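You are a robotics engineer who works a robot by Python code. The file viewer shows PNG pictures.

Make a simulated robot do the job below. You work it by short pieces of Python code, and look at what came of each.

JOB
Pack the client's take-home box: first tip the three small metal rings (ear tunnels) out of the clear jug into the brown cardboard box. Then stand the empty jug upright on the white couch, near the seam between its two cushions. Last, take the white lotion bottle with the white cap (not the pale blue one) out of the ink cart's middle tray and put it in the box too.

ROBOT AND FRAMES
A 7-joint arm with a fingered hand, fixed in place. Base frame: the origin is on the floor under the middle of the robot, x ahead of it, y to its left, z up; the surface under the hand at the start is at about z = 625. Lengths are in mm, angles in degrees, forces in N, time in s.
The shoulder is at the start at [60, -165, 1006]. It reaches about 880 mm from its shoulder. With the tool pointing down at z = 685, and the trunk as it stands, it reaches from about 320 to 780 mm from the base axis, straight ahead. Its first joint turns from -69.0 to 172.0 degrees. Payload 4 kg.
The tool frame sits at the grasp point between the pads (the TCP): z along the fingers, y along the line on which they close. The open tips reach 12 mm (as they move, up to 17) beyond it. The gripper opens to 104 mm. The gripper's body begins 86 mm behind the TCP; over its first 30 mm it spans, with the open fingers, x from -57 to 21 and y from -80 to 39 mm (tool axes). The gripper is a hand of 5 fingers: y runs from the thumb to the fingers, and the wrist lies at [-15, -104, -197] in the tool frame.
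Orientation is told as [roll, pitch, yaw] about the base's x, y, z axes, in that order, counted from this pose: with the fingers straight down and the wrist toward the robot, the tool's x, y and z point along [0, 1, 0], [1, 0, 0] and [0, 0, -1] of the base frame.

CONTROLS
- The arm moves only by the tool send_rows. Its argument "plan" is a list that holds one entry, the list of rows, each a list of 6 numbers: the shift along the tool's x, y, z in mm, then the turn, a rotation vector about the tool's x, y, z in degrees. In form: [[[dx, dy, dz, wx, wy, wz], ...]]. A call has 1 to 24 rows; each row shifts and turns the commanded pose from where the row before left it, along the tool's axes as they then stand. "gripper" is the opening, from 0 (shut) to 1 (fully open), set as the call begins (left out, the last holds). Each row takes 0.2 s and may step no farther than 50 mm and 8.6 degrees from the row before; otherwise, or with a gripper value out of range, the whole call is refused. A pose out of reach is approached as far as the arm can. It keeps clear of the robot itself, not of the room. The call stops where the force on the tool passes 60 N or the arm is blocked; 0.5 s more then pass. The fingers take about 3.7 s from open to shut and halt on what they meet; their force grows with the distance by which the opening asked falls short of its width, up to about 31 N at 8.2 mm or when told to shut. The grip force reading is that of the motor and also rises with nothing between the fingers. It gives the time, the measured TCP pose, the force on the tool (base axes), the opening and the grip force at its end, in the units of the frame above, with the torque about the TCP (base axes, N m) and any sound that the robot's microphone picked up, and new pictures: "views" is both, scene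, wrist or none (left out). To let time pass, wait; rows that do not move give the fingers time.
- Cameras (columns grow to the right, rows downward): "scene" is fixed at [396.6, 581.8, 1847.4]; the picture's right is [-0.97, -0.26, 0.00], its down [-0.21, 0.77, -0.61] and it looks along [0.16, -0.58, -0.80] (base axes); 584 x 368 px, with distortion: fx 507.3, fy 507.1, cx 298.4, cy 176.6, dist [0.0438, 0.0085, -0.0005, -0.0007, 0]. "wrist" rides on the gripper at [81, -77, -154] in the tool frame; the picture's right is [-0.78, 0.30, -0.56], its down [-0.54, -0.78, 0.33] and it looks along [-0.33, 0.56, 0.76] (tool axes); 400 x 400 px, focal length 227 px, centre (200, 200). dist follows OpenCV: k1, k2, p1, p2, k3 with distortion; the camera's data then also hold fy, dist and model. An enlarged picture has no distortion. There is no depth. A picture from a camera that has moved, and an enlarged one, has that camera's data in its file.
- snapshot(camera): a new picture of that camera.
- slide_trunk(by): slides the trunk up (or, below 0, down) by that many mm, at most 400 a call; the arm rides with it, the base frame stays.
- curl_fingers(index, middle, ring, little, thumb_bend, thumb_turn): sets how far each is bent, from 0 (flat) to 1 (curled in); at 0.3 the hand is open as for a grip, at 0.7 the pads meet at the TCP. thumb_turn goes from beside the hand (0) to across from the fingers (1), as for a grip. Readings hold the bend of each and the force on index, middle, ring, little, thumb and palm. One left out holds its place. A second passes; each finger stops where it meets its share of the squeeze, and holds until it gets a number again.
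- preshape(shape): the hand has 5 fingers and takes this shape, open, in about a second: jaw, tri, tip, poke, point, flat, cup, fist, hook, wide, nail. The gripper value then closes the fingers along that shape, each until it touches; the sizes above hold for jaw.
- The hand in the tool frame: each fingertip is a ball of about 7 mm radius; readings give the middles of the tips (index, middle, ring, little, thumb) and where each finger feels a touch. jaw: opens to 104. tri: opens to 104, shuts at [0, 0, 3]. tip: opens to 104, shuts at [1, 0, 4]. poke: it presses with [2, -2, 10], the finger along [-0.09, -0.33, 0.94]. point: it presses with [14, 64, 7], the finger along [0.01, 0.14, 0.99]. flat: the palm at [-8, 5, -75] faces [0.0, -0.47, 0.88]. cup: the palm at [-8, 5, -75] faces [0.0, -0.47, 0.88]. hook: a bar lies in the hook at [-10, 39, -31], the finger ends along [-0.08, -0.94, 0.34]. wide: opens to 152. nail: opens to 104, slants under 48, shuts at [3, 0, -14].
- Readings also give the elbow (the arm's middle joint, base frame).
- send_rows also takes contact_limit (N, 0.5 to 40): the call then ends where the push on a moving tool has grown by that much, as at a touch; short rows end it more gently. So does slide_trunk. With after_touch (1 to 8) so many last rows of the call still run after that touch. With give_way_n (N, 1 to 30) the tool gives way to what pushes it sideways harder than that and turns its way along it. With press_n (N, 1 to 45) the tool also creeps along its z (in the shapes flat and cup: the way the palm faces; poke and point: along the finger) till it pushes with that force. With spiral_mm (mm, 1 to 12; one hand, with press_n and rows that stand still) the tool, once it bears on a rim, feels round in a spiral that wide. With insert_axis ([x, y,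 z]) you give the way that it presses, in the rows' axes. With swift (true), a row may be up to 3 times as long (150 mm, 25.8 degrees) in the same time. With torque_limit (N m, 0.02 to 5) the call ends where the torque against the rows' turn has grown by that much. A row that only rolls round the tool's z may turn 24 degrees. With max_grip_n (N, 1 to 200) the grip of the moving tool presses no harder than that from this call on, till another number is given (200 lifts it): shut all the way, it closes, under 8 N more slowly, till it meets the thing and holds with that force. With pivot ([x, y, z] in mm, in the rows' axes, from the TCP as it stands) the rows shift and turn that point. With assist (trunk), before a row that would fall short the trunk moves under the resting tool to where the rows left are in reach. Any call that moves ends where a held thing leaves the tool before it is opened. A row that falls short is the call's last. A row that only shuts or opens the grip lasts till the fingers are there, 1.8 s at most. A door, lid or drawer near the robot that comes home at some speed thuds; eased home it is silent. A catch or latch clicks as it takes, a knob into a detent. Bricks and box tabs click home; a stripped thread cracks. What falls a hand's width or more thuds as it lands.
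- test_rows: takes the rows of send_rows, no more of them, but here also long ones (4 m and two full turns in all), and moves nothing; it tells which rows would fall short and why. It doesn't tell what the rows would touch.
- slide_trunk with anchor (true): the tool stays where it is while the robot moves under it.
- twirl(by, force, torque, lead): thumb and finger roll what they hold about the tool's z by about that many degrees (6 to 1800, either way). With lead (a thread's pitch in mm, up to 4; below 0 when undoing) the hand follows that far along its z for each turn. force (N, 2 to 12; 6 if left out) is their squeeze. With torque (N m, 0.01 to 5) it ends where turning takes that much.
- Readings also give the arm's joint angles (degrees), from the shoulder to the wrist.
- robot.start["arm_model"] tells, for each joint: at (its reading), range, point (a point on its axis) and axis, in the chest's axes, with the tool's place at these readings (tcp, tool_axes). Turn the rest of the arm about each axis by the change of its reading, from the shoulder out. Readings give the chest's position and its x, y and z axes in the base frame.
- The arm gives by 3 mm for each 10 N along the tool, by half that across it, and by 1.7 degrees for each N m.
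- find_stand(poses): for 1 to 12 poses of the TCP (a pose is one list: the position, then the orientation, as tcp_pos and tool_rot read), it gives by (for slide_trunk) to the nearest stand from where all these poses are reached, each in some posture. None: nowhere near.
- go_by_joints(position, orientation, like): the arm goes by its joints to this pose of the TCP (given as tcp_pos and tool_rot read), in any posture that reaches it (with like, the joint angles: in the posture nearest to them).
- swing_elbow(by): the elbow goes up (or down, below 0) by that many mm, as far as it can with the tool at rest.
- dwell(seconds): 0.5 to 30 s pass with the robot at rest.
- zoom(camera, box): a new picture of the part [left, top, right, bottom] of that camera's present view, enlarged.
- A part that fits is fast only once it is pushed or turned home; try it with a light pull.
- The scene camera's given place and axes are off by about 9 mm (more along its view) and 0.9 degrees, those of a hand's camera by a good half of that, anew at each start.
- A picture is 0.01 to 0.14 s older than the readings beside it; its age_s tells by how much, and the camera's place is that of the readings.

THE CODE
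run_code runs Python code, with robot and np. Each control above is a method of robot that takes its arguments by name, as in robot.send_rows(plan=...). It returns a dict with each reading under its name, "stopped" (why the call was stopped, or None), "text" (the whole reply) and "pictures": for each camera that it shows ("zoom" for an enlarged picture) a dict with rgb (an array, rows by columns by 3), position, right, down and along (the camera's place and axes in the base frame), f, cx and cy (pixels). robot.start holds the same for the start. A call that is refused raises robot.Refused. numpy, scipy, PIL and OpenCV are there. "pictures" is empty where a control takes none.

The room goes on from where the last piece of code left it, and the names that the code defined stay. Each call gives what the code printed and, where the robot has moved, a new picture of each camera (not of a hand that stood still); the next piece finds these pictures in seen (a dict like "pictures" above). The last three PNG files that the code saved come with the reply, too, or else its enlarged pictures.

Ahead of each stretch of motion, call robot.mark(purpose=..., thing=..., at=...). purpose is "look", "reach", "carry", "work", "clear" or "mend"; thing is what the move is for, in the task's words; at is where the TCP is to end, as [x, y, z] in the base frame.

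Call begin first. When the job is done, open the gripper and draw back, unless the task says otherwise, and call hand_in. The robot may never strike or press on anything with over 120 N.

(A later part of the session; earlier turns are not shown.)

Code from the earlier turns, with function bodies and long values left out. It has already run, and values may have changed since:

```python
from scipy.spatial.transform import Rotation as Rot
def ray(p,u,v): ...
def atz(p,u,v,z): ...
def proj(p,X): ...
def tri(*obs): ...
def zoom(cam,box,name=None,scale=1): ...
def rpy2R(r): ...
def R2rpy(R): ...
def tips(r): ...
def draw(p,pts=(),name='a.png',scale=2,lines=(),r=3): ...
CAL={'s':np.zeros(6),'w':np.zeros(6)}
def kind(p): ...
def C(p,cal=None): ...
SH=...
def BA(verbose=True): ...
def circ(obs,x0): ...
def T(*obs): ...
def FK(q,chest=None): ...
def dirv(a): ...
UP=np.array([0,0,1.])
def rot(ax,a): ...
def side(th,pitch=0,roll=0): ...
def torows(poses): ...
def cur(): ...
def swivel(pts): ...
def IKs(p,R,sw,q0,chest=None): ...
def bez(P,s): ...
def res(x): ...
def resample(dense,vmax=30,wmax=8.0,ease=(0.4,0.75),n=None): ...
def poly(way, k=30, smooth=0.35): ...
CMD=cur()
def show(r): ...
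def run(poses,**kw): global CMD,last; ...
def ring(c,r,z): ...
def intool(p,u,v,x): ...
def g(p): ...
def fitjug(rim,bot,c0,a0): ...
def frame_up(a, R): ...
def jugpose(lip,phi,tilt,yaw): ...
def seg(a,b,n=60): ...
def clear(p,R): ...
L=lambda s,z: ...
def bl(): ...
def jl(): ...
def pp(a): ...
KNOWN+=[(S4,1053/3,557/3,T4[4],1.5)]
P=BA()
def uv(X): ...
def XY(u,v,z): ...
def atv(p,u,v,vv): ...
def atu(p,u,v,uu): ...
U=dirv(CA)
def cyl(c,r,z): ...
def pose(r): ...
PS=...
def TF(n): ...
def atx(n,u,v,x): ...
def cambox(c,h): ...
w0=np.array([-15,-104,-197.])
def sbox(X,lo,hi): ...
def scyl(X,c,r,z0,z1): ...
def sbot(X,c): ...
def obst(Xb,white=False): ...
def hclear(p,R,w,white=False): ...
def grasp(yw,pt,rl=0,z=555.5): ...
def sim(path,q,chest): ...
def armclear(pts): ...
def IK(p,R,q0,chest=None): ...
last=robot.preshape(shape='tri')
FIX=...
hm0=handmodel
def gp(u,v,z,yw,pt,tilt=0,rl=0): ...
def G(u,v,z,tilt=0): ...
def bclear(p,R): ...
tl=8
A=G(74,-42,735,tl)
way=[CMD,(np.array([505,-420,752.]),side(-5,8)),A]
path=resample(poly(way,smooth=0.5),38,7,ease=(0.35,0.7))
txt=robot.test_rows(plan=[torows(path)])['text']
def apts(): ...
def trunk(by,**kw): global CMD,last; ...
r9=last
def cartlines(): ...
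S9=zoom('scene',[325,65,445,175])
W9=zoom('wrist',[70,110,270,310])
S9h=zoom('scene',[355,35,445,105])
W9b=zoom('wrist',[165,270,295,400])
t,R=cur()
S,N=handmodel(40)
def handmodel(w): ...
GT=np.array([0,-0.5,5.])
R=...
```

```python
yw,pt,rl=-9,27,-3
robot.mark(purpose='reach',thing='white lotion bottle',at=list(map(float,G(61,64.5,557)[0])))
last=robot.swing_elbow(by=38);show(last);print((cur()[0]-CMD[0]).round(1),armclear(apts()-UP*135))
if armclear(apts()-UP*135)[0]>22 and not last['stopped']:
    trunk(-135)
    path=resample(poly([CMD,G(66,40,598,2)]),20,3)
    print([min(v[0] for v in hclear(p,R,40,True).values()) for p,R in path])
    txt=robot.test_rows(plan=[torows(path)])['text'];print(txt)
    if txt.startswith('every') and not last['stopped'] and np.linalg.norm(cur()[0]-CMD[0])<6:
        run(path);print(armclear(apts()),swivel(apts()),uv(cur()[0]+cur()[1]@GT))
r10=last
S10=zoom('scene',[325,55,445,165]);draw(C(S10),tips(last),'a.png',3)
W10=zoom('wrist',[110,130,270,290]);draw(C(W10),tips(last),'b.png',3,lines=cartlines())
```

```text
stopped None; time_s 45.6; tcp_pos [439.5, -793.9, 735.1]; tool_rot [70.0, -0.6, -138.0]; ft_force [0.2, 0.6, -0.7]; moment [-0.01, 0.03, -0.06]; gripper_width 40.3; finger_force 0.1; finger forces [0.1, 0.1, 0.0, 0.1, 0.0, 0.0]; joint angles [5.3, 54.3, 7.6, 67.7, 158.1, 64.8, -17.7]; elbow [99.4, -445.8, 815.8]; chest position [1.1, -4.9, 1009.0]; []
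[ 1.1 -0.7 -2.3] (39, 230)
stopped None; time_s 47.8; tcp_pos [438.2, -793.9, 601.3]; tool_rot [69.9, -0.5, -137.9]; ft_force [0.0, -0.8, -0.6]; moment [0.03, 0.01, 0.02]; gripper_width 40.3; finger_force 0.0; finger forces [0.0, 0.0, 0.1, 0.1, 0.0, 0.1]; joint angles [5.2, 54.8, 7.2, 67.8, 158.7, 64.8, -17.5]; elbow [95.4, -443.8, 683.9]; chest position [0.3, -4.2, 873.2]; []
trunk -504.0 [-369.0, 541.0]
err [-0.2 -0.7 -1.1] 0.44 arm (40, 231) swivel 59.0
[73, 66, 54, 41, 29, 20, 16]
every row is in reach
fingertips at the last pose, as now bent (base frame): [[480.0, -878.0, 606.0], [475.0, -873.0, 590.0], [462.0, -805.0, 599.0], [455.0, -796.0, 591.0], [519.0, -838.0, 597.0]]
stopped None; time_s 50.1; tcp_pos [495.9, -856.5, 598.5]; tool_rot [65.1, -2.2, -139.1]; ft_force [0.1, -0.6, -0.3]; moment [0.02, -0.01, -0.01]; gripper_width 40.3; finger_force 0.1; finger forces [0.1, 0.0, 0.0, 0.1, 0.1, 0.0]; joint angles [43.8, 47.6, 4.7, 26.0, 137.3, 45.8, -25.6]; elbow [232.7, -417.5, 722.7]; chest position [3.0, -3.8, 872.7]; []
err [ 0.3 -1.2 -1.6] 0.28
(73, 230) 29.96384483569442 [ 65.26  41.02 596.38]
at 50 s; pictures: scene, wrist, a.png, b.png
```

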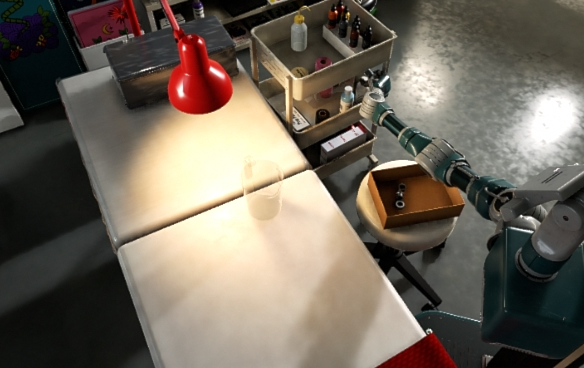

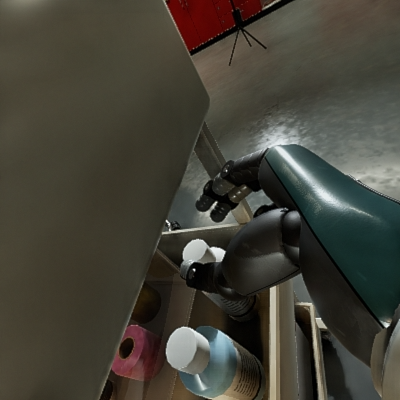

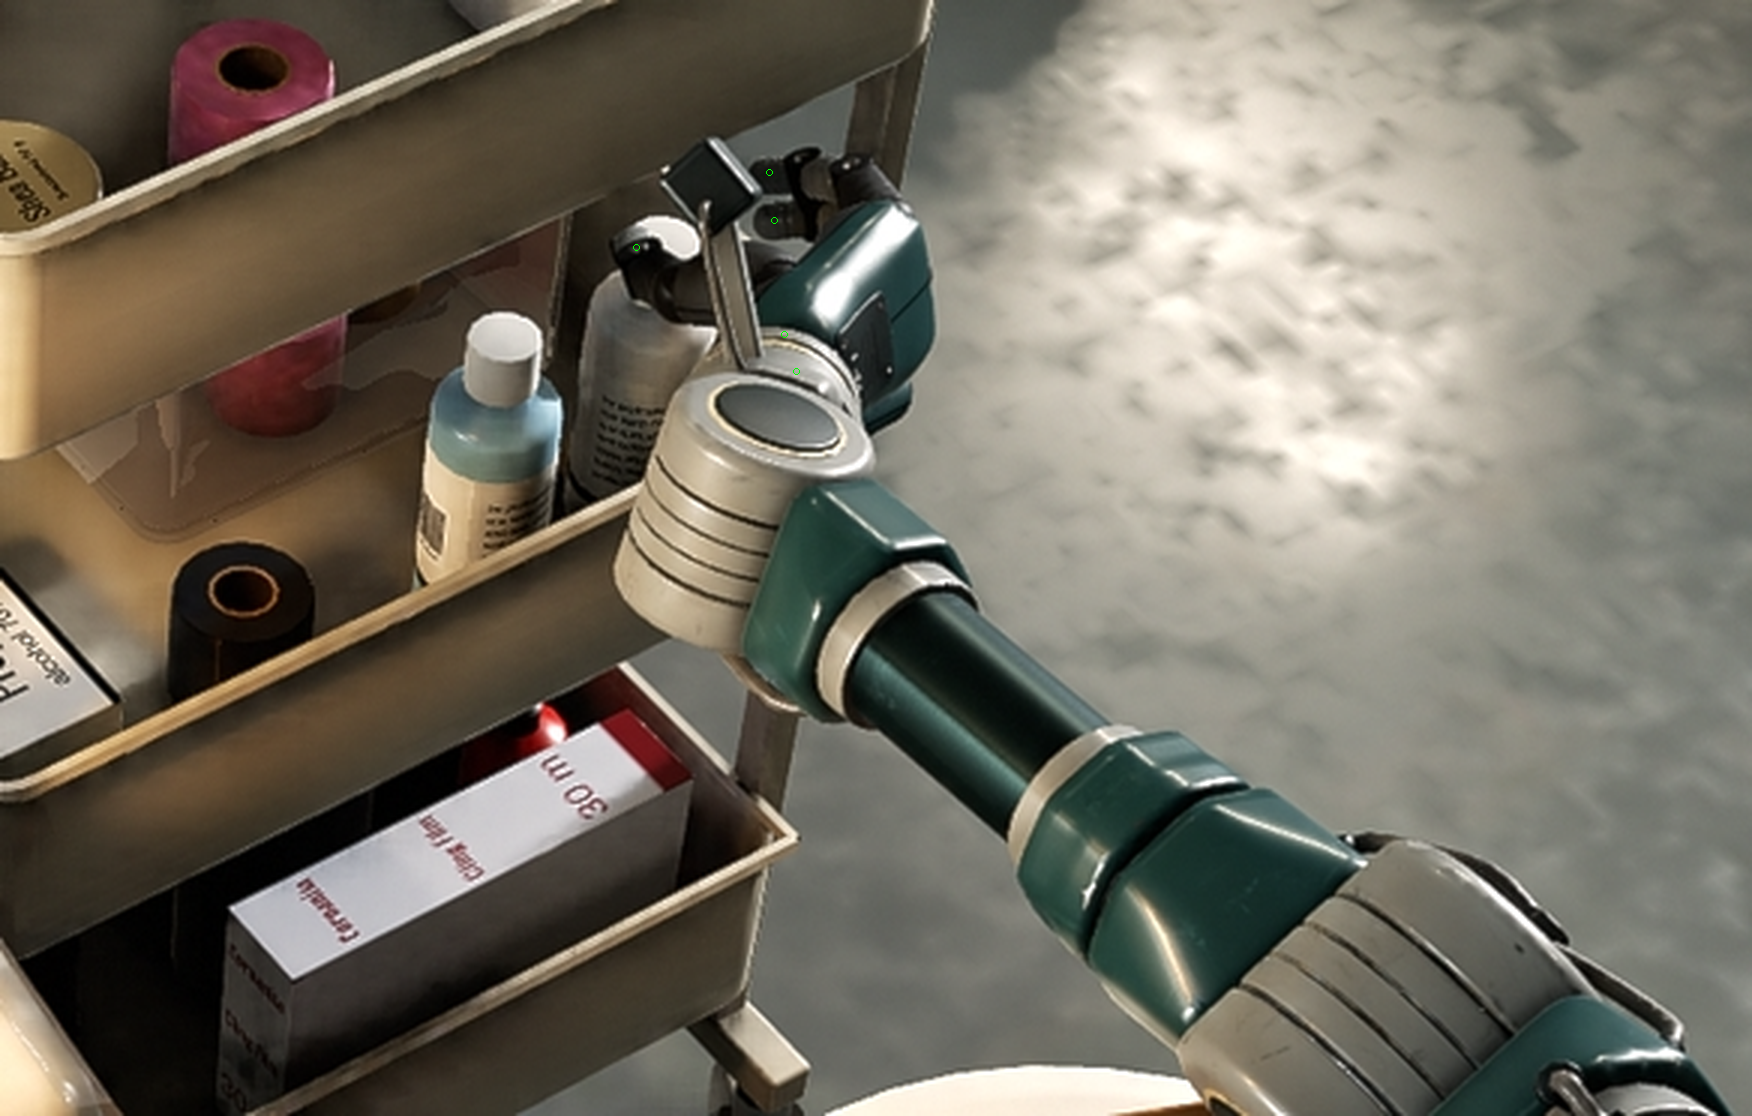

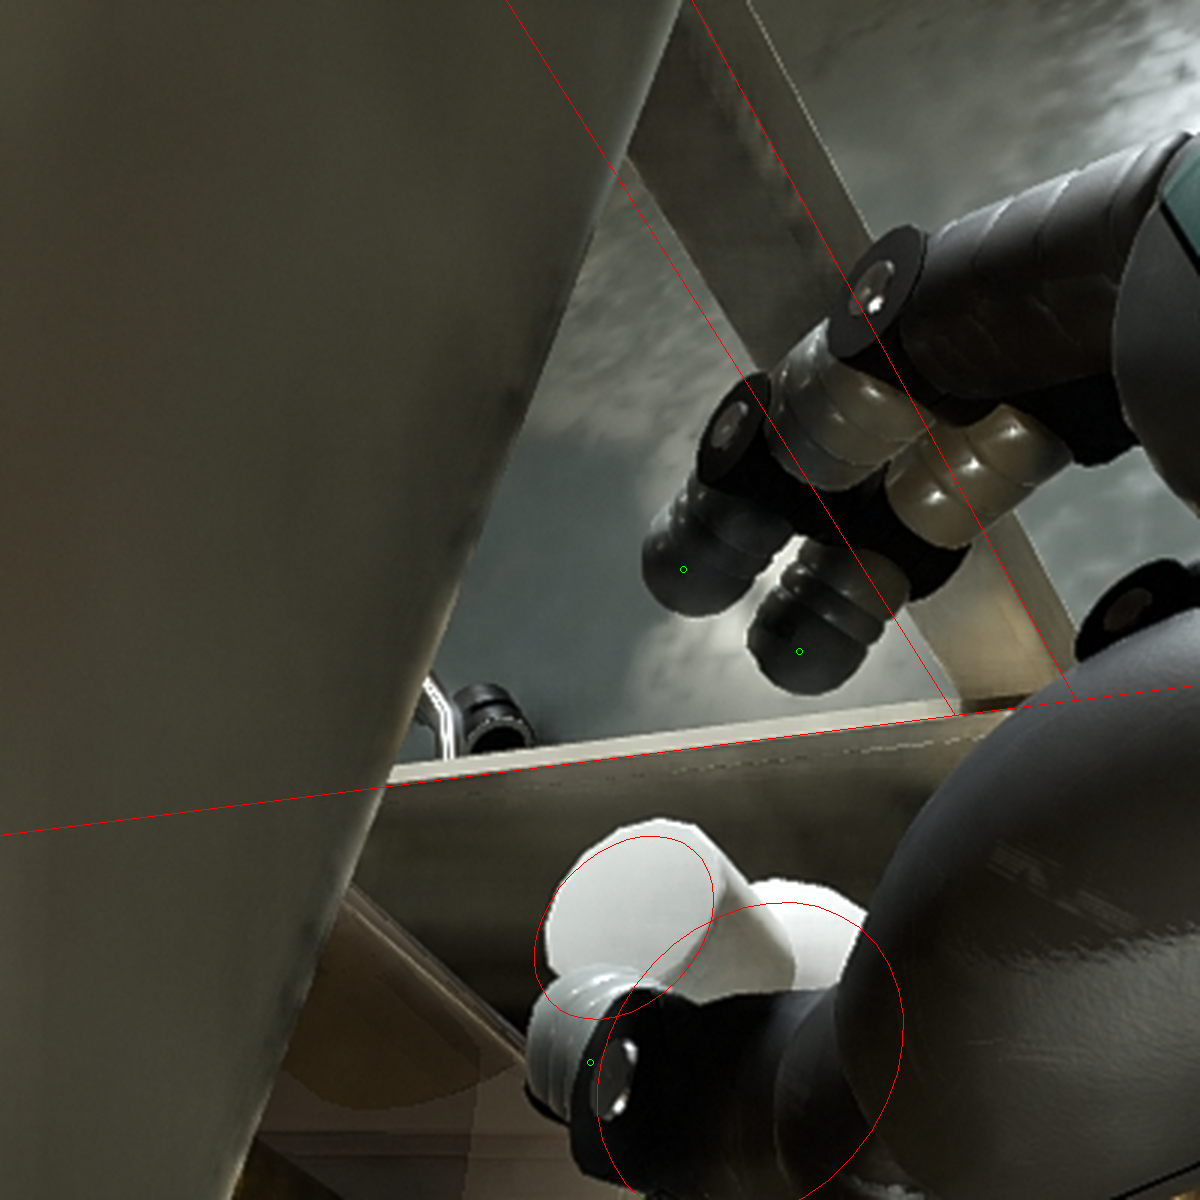

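```python
S_r2=zoom('scene',[380,160,584,368])
c=np.array(last['chest position'])
def rect(z,x0=-100,x1=102,y=101): return [c+[x0,-y,z],c+[x1,-y,z],c+[x1,y,z],c+[x0,y,z]]
draw(C(S_r2),(),'a.png',3,lines=[rect(44),rect(-115),rect(640-c[2])])
```

```text
at 50 s; pictures: a.png
```

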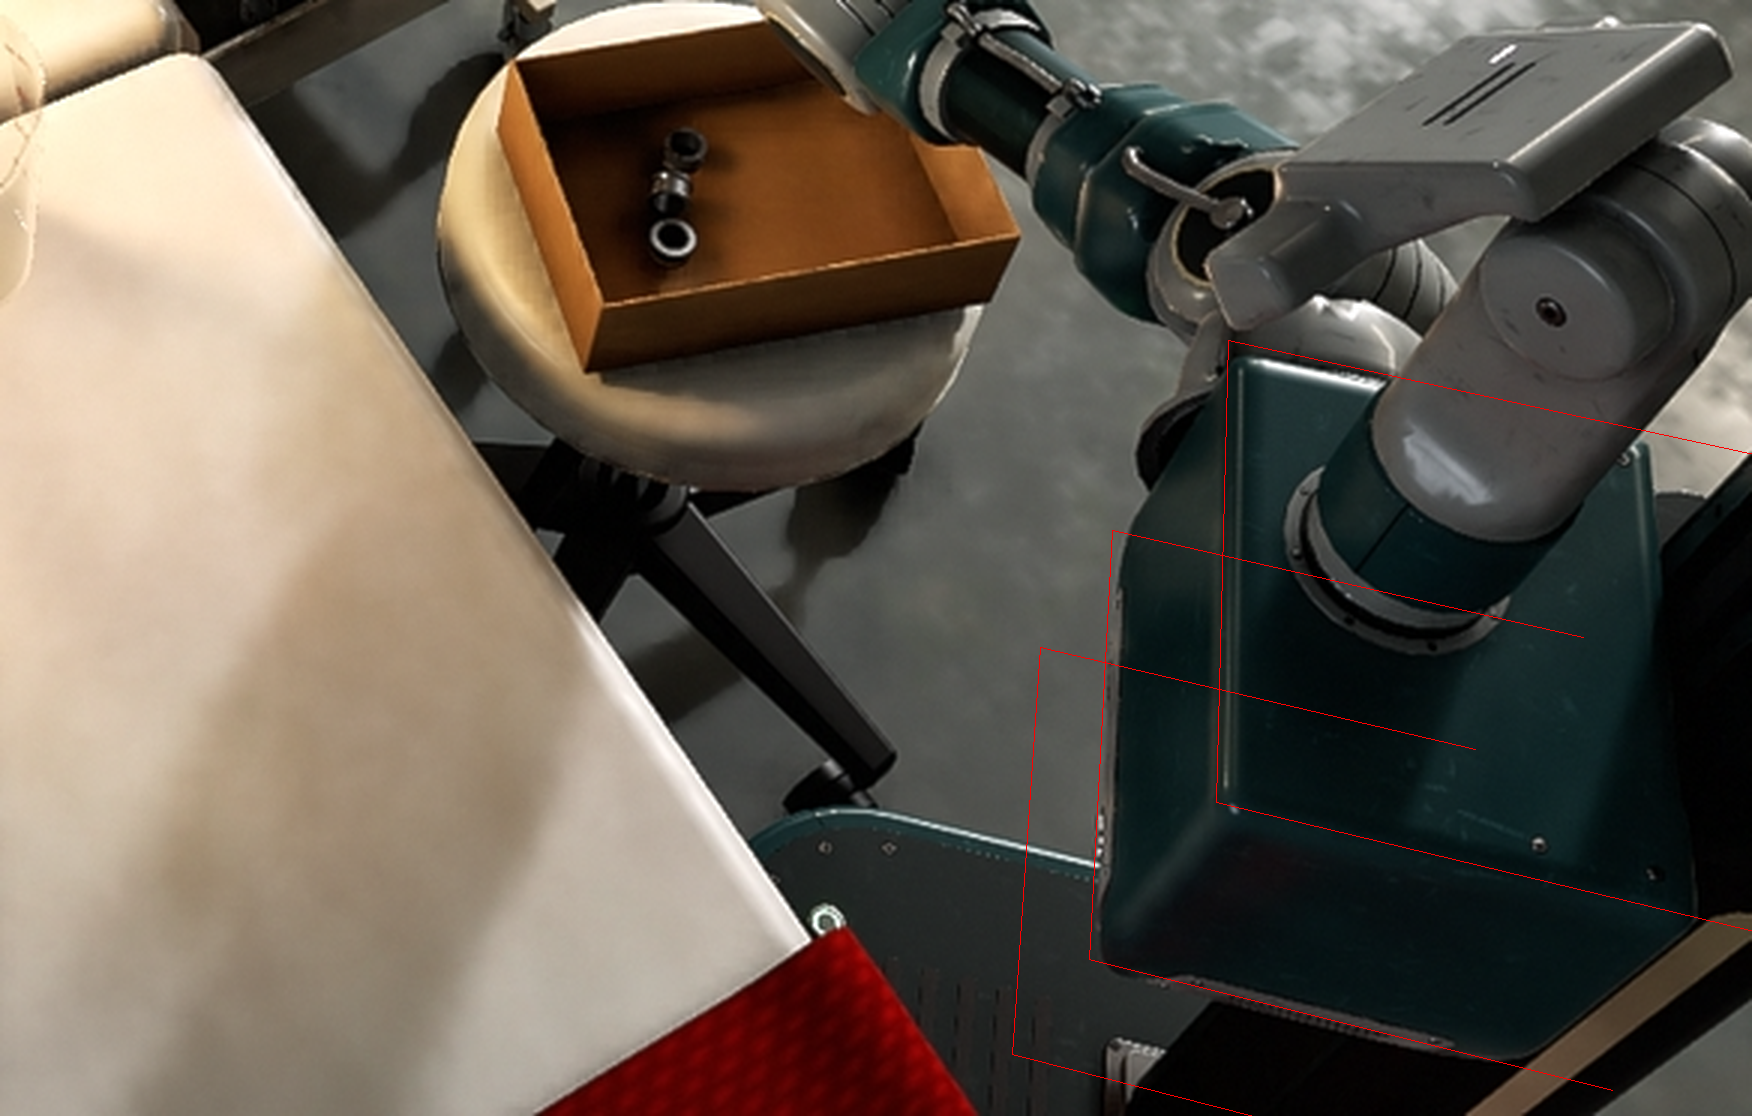

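```python
trunk(-108,anchor=True)
e=cur()[0]-CMD[0]
if not last['stopped'] and np.linalg.norm(e)<5:
    path=resample(poly([CMD,G(63,63.5,597)]),8,2,ease=(0.6,))
    txt=robot.test_rows(plan=[torows(path)])['text'];print(txt,hclear(*path[-1],40,True))
    if txt.startswith('every'):
        run(path,contact_limit=6);print(armclear(apts()),armclear(apts()-UP*40),swivel(apts()),uv(cur()[0]+cur()[1]@GT))
r11=last
S11=zoom('scene',[325,55,445,165]);draw(C(S11),tips(last),'a.png',3)
W11=zoom('wrist',[140,140,290,290]);draw(C(W11),tips(last),'b.png',3,lines=cartlines())
```

```text
stopped None; time_s 52.3; tcp_pos [495.0, -855.0, 599.3]; tool_rot [65.0, -2.2, -139.1]; ft_force [-0.5, 0.5, -0.4]; moment [0.0, -0.02, -0.02]; gripper_width 40.3; finger_force 0.0; finger forces [0.0, 0.1, 0.0, 0.0, 0.0, 0.0]; joint angles [42.0, 50.6, 10.8, 44.6, 147.5, 56.9, -45.0]; elbow [216.7, -431.4, 621.2]; chest position [1.9, -3.4, 767.6]; []
trunk -369.0 [-261.0, 649.0]
err [-0.6  0.3 -0.8] 0.25 arm (13, 230) swivel 26.0
every row is in reach
fingertips at the last pose, as now bent (base frame): [[496.0, -897.0, 605.0], [490.0, -891.0, 589.0], [477.0, -823.0, 600.0], [470.0, -814.0, 592.0], [535.0, -856.0, 595.0]] {'rim': (48, 'l'), 'top': (17, 'palm'), 'post': (4, 'm'), 'blue': (36, 't'), 'bin': (71, 't'), 'white': (19, 'm')}
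stopped None; time_s 53.9; tcp_pos [509.9, -873.2, 597.6]; tool_rot [62.8, -2.3, -138.9]; ft_force [-0.5, 0.1, -0.5]; moment [0.0, -0.01, -0.01]; gripper_width 40.3; finger_force 0.0; finger forces [0.0, 0.0, 0.0, 0.0, 0.1, 0.1]; joint angles [56.6, 49.8, 7.8, 27.6, 139.2, 49.7, -44.5]; elbow [249.4, -426.5, 665.2]; chest position [2.2, -3.6, 766.7]; []
err [-1.4 -0.1 -1.7] 0.47
(40, 224) (1, 213) 17.808809777595826 [ 62.04  62.48 595.3 ]
at 54 s; pictures: scene, wrist, a.png, b.png
```

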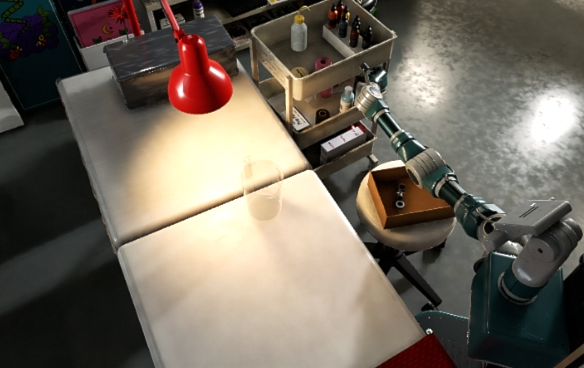

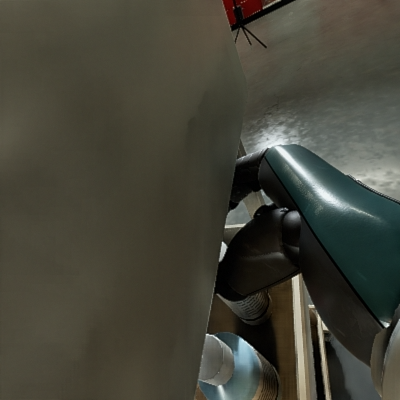

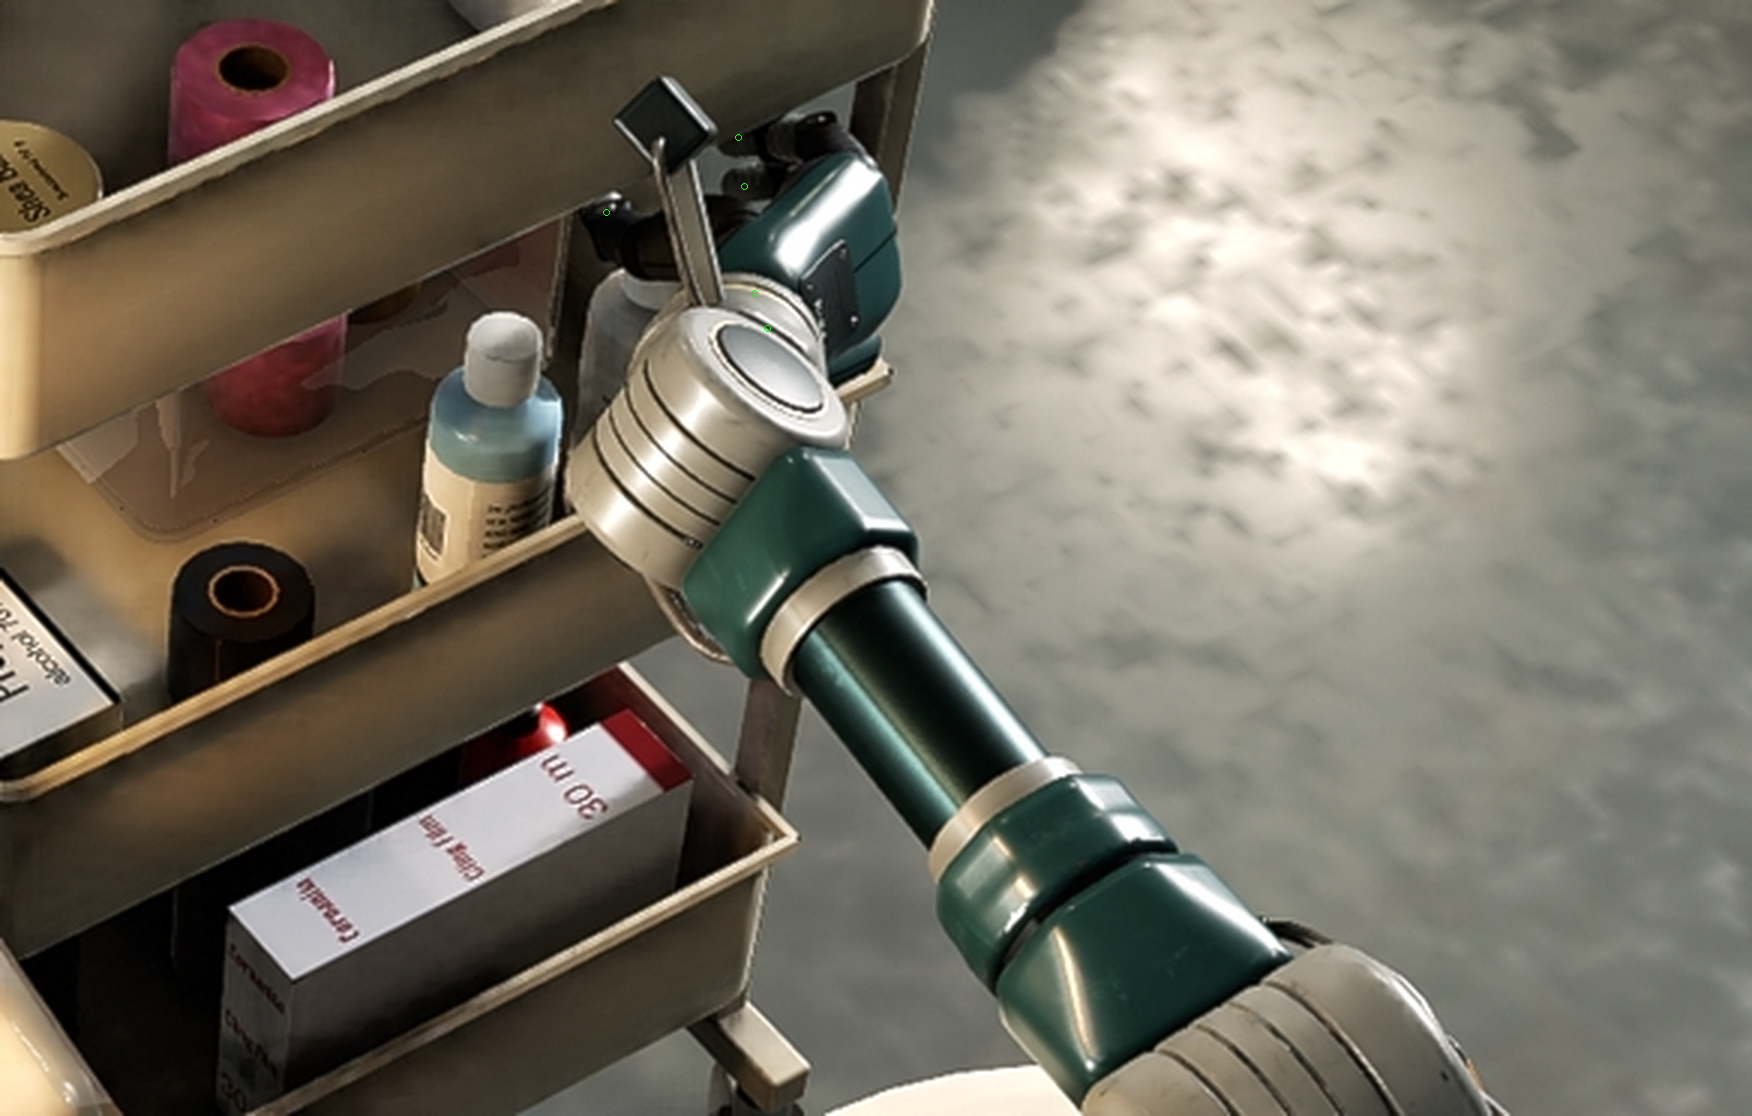

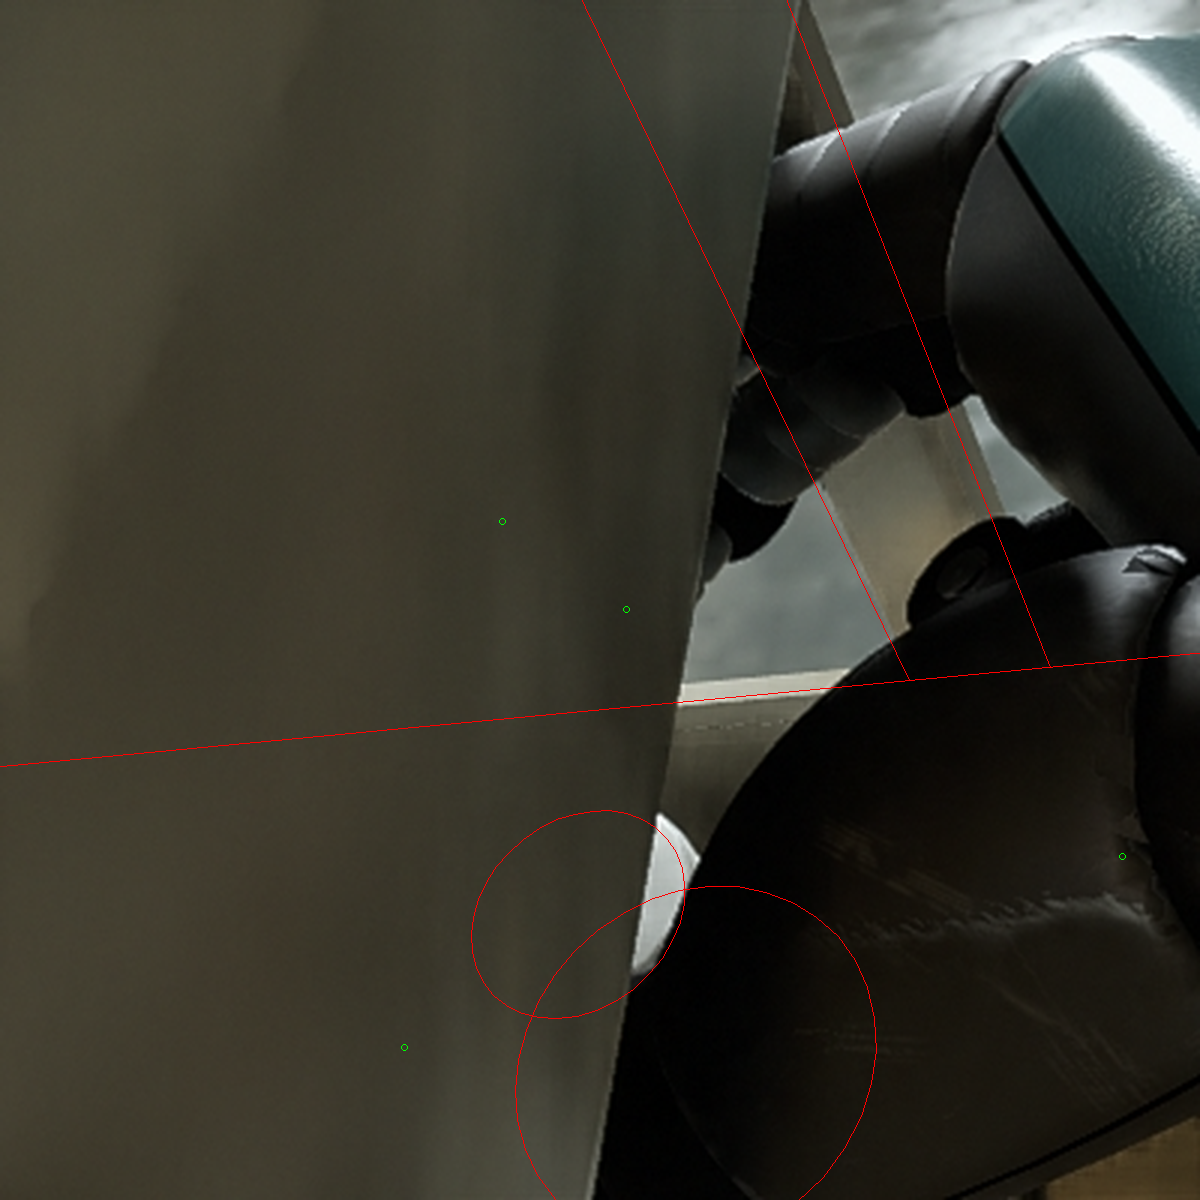

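```python
ft=np.mean([r['fingertips'] for r in (r9,r10,r11)],axis=0);print(ft)
def tipsm(r): t,R=pose(r);return t+ft@R.T
KNOWN+=[(W10,696/3,562/3,tipsm(r10)[0],0.8),(W10,807/3,637/3,tipsm(r10)[1],0.8),(S10,771/3,219/3,tipsm(r10)[1],1.2),(S11,742/3,182/3,tipsm(r11)[1],1.2),(S9h,546/3,447/3,tipsm(r9)[4],1.2)]
SH['wcap'][0].extend([(W10,635/3,911/3),(W9b,358/3,215/3)]);SH['bcap'][0].append((W9b,298/3,785/3))
P2=BA(False);print(CAL,{n:uv(P2[n]) for n in('wcap','bcap','mcorner','tcorner')})
print(uv(tipsm(r11)))
draw(C(W10),tipsm(r10),'b.png',3,lines=[ring(P2['wcap'],r,P2['wcap'][2]-dz) for r,dz in((13.3,0),(13.3,22.5),(24.3,36))])
```

```text
[[  9.5  27.4   4.1]
 [ -8.8  26.8   4. ]
 [-25.4  -6.9 -55.4]
 [-37.   -7.8 -62.2]
 [  0.4 -29.6   3.5]]
{'s': array([ 6.78, -2.16, -2.35,  0.08,  0.46, -0.13]), 'w': array([-2.24,  3.59,  2.53, -0.55, -0.37, -0.03])} {'wcap': array([ 60.96,  63.94, 567.56]), 'bcap': array([141.03,  54.88, 567.4 ]), 'mcorner': array([  0.45,  -1.04, 523.74]), 'tcorner': array([ -1.36,   0.97, 773.21])}
[[ 34.29  62.45 605.27]
 [ 35.33  54.06 589.03]
 [ 77.    -1.46 600.05]
 [ 79.06 -12.63 592.81]
 [ 91.07  65.09 595.17]]
at 54 s; pictures: b.png
```

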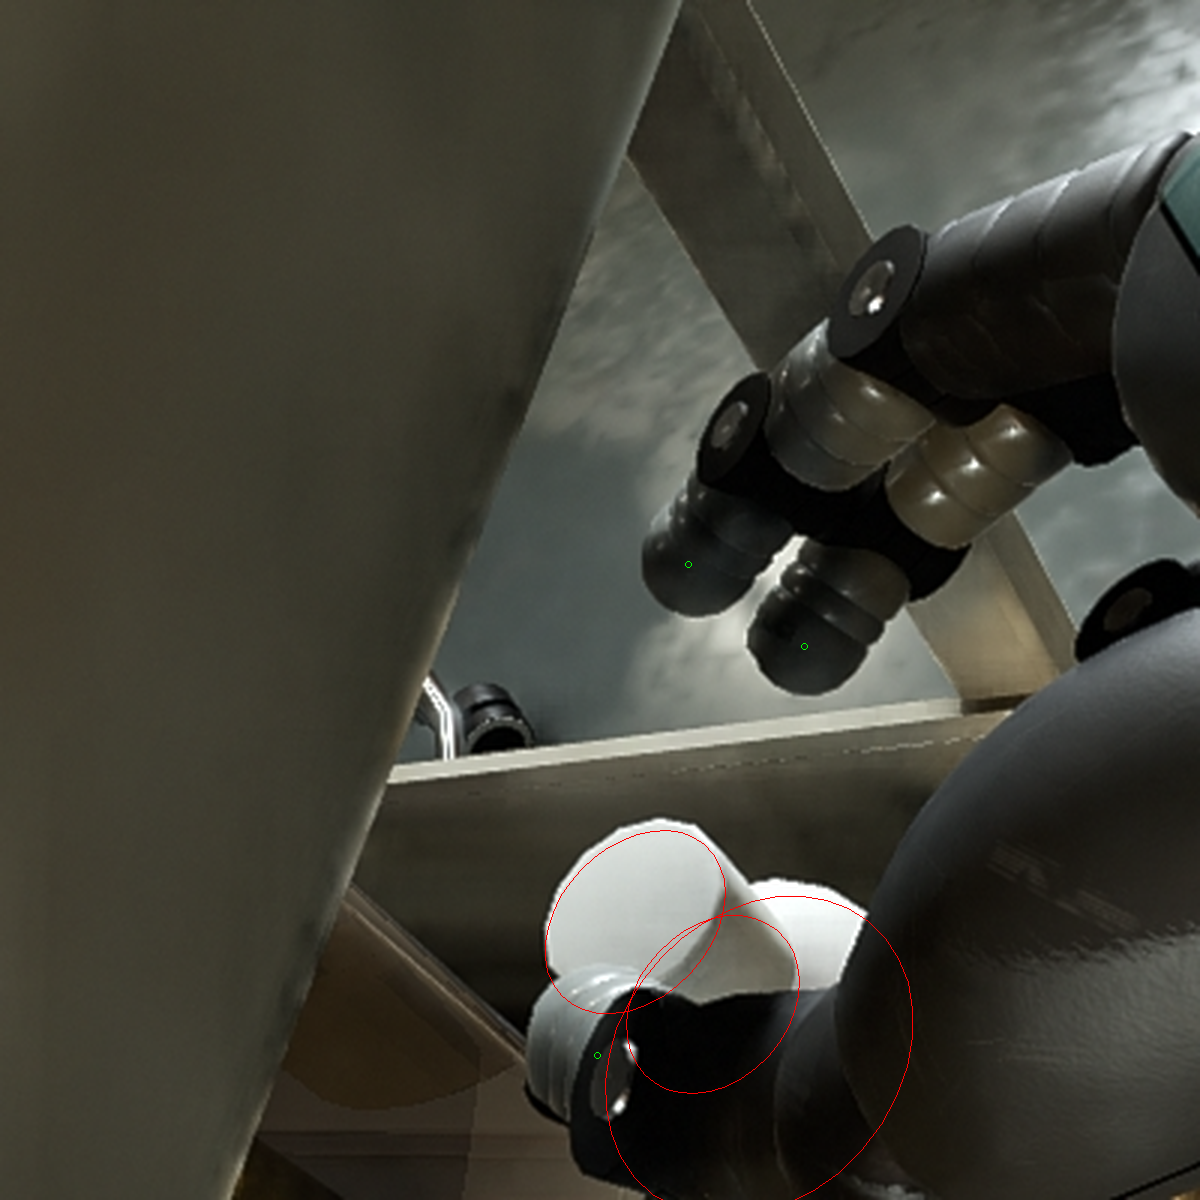

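```python
trunk(-32,contact_limit=5)
gnow=uv(cur()[0]+cur()[1]@GT);print(gnow)
if not last['stopped']:
    d=XY(60.3,64.6,555.5)-XY(*gnow);print(d)
    path=[(CMD[0]+d*s,CMD[1]) for s in (0,0.35,0.7,1)]
    txt=robot.test_rows(plan=[torows(path)])['text'];print(txt)
    if txt.startswith('every'):
        run(path,contact_limit=5);print(armclear(apts()),swivel(apts()),uv(cur()[0]+cur()[1]@GT))
r12=last;print(uv(tipsm(last)))
S12=zoom('scene',[325,60,422,122]);draw(C(S12),tips(last),'a.png',3)
W12=zoom('wrist',[150,160,290,300]);draw(C(W12),tips(last),'b.png',3,lines=[ring(P2['wcap'],r,P2['wcap'][2]-dz) for r,dz in((13.3,0),(13.3,22.5),(24.3,36))])
```

```text
stopped None; time_s 56.5; tcp_pos [510.7, -873.1, 565.2]; tool_rot [62.8, -2.3, -138.9]; ft_force [-0.2, -0.2, -0.1]; moment [0.01, -0.02, -0.03]; gripper_width 40.3; finger_force 0.0; finger forces [0.1, 0.0, 0.1, 0.0, 0.1, 0.0]; joint angles [56.8, 49.8, 7.9, 27.2, 138.8, 49.5, -44.4]; elbow [251.5, -426.4, 629.8]; chest position [2.1, -4.1, 734.8]; []
trunk -261.0 [-229.0, 681.0]
err [-0.6  0.  -2.1] 0.47 arm (9, 215) swivel 18.0
[ 62.65  63.01 562.9 ]
[-0.37 -2.81 -7.4 ]
every row is in reach
fingertips at the last pose, as now bent (base frame): [[495.0, -899.0, 565.0], [489.0, -894.0, 549.0], [476.0, -826.0, 560.0], [469.0, -817.0, 553.0], [534.0, -859.0, 555.0]]
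stopped None; time_s 57.5; tcp_pos [511.6, -876.0, 558.7]; tool_rot [62.8, -2.5, -139.0]; ft_force [0.1, -0.3, 0.4]; moment [-0.02, 0.02, 0.01]; gripper_width 40.3; finger_force 0.2; finger forces [0.0, 0.0, 0.1, 0.1, 0.0, 0.0]; joint angles [58.9, 49.8, 6.6, 23.1, 136.8, 47.5, -41.9]; elbow [256.2, -427.6, 638.7]; chest position [2.1, -4.0, 734.8]; []
err [ 0.6 -0.1 -1.2] 0.27
(11, 215) 17.23819150818265 [ 61.05  65.61 556.39]
[[ 33.34  65.53 566.46]
 [ 34.34  57.14 550.22]
 [ 76.14   1.7  561.13]
 [ 78.2   -9.48 553.89]
 [ 90.07  68.27 556.17]]
at 58 s; pictures: scene, wrist, a.png, b.png
```

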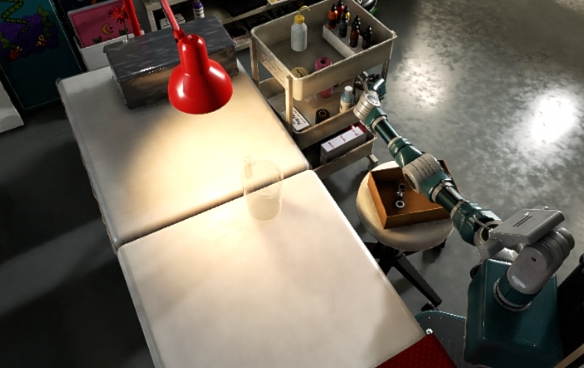

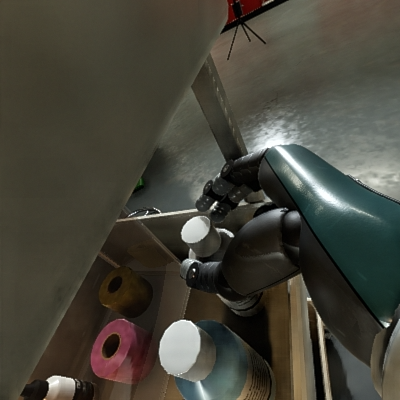

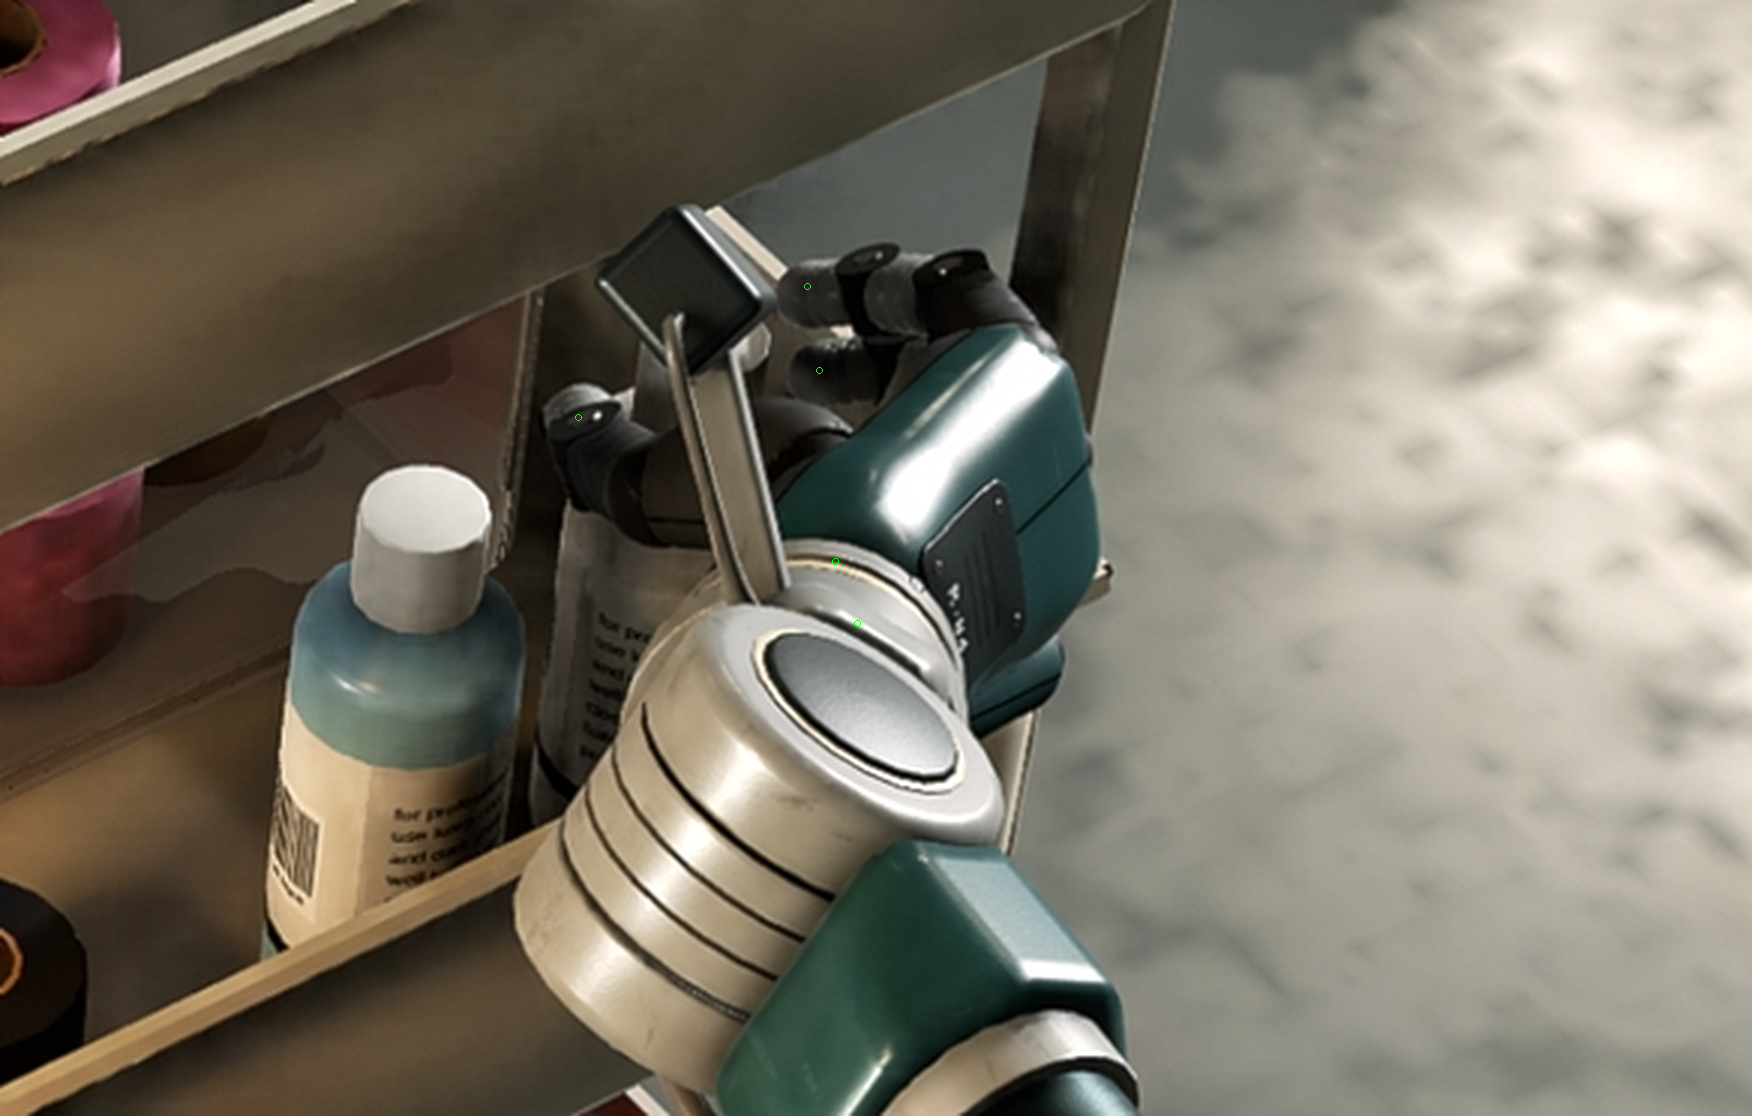

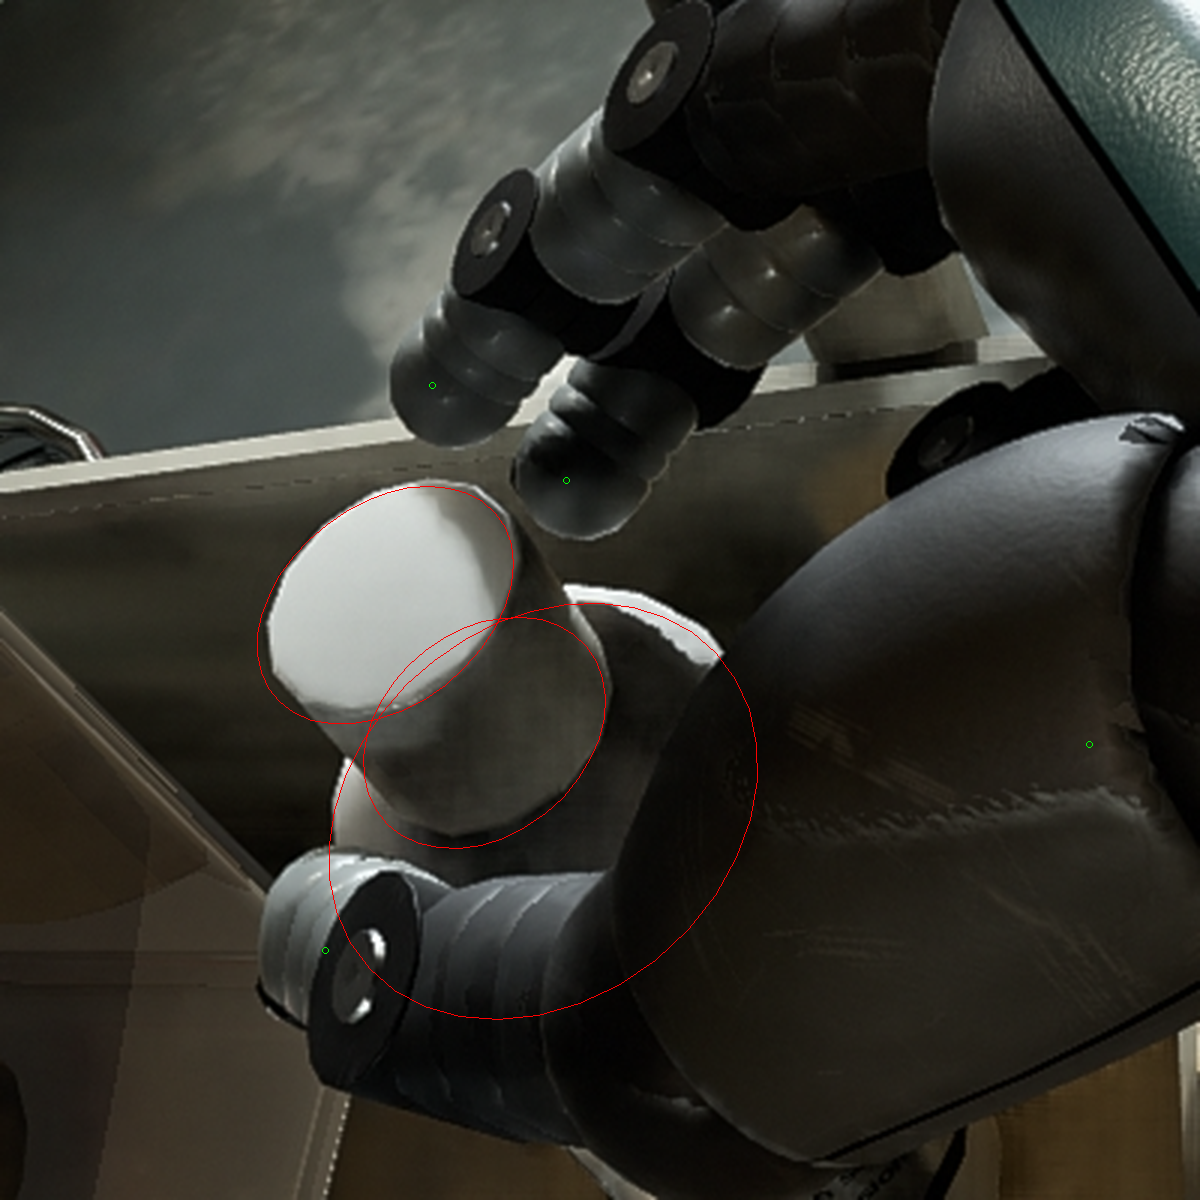

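```python
tgt=(CMD[0]-UP*1.0-U*0.6,CMD[1])
run([CMD]+[tgt]*4,gripper=0.0,max_grip_n=30)
print(last['fingertips'],uv(tips(last)))
r13=last
W13=zoom('wrist',[150,180,290,320]);draw(C(W13),tips(last),'b.png',3,lines=[ring(P2['wcap'],r,P2['wcap'][2]-dz) for r,dz in((13.3,0),(13.3,22.5),(24.3,36),(24.3,140))])
S13=zoom('scene',[325,60,422,122],'a.png',2)
```

```text
stopped None; time_s 58.8; tcp_pos [510.2, -875.5, 556.9]; tool_rot [62.9, -2.2, -139.1]; ft_force [0.5, -0.1, 0.4]; moment [-0.03, 0.03, 0.03]; gripper_width 20.7; finger_force 29.9; finger forces [10.1, 9.7, 0.0, 0.1, 19.4, 0.0]; joint angles [58.9, 49.9, 6.6, 22.8, 136.8, 47.2, -41.7]; elbow [257.3, -428.1, 637.3]; chest position [2.1, -4.0, 734.8]; ['touch: [[7.8, 13.0, 3.6], [-9.8, 12.2, 7.0], -, -, [0.2, -14.3, 1.8]]']
err [-0.4  0.9 -2. ] 0.48
[[7.7, 16.8, 4.2], [-9.4, 17.3, 3.7], [-24.7, -7.0, -56.5], [-36.3, -8.1, -64.1], [0.4, -19.8, 3.6]] [[ 43.28  64.75 562.48]
 [ 43.3   56.45 547.52]
 [ 75.9   -0.3  560.38]
 [ 78.32 -12.13 553.48]
 [ 79.8   65.73 554.86]]
at 59 s; pictures: scene, wrist, b.png, a.png
```

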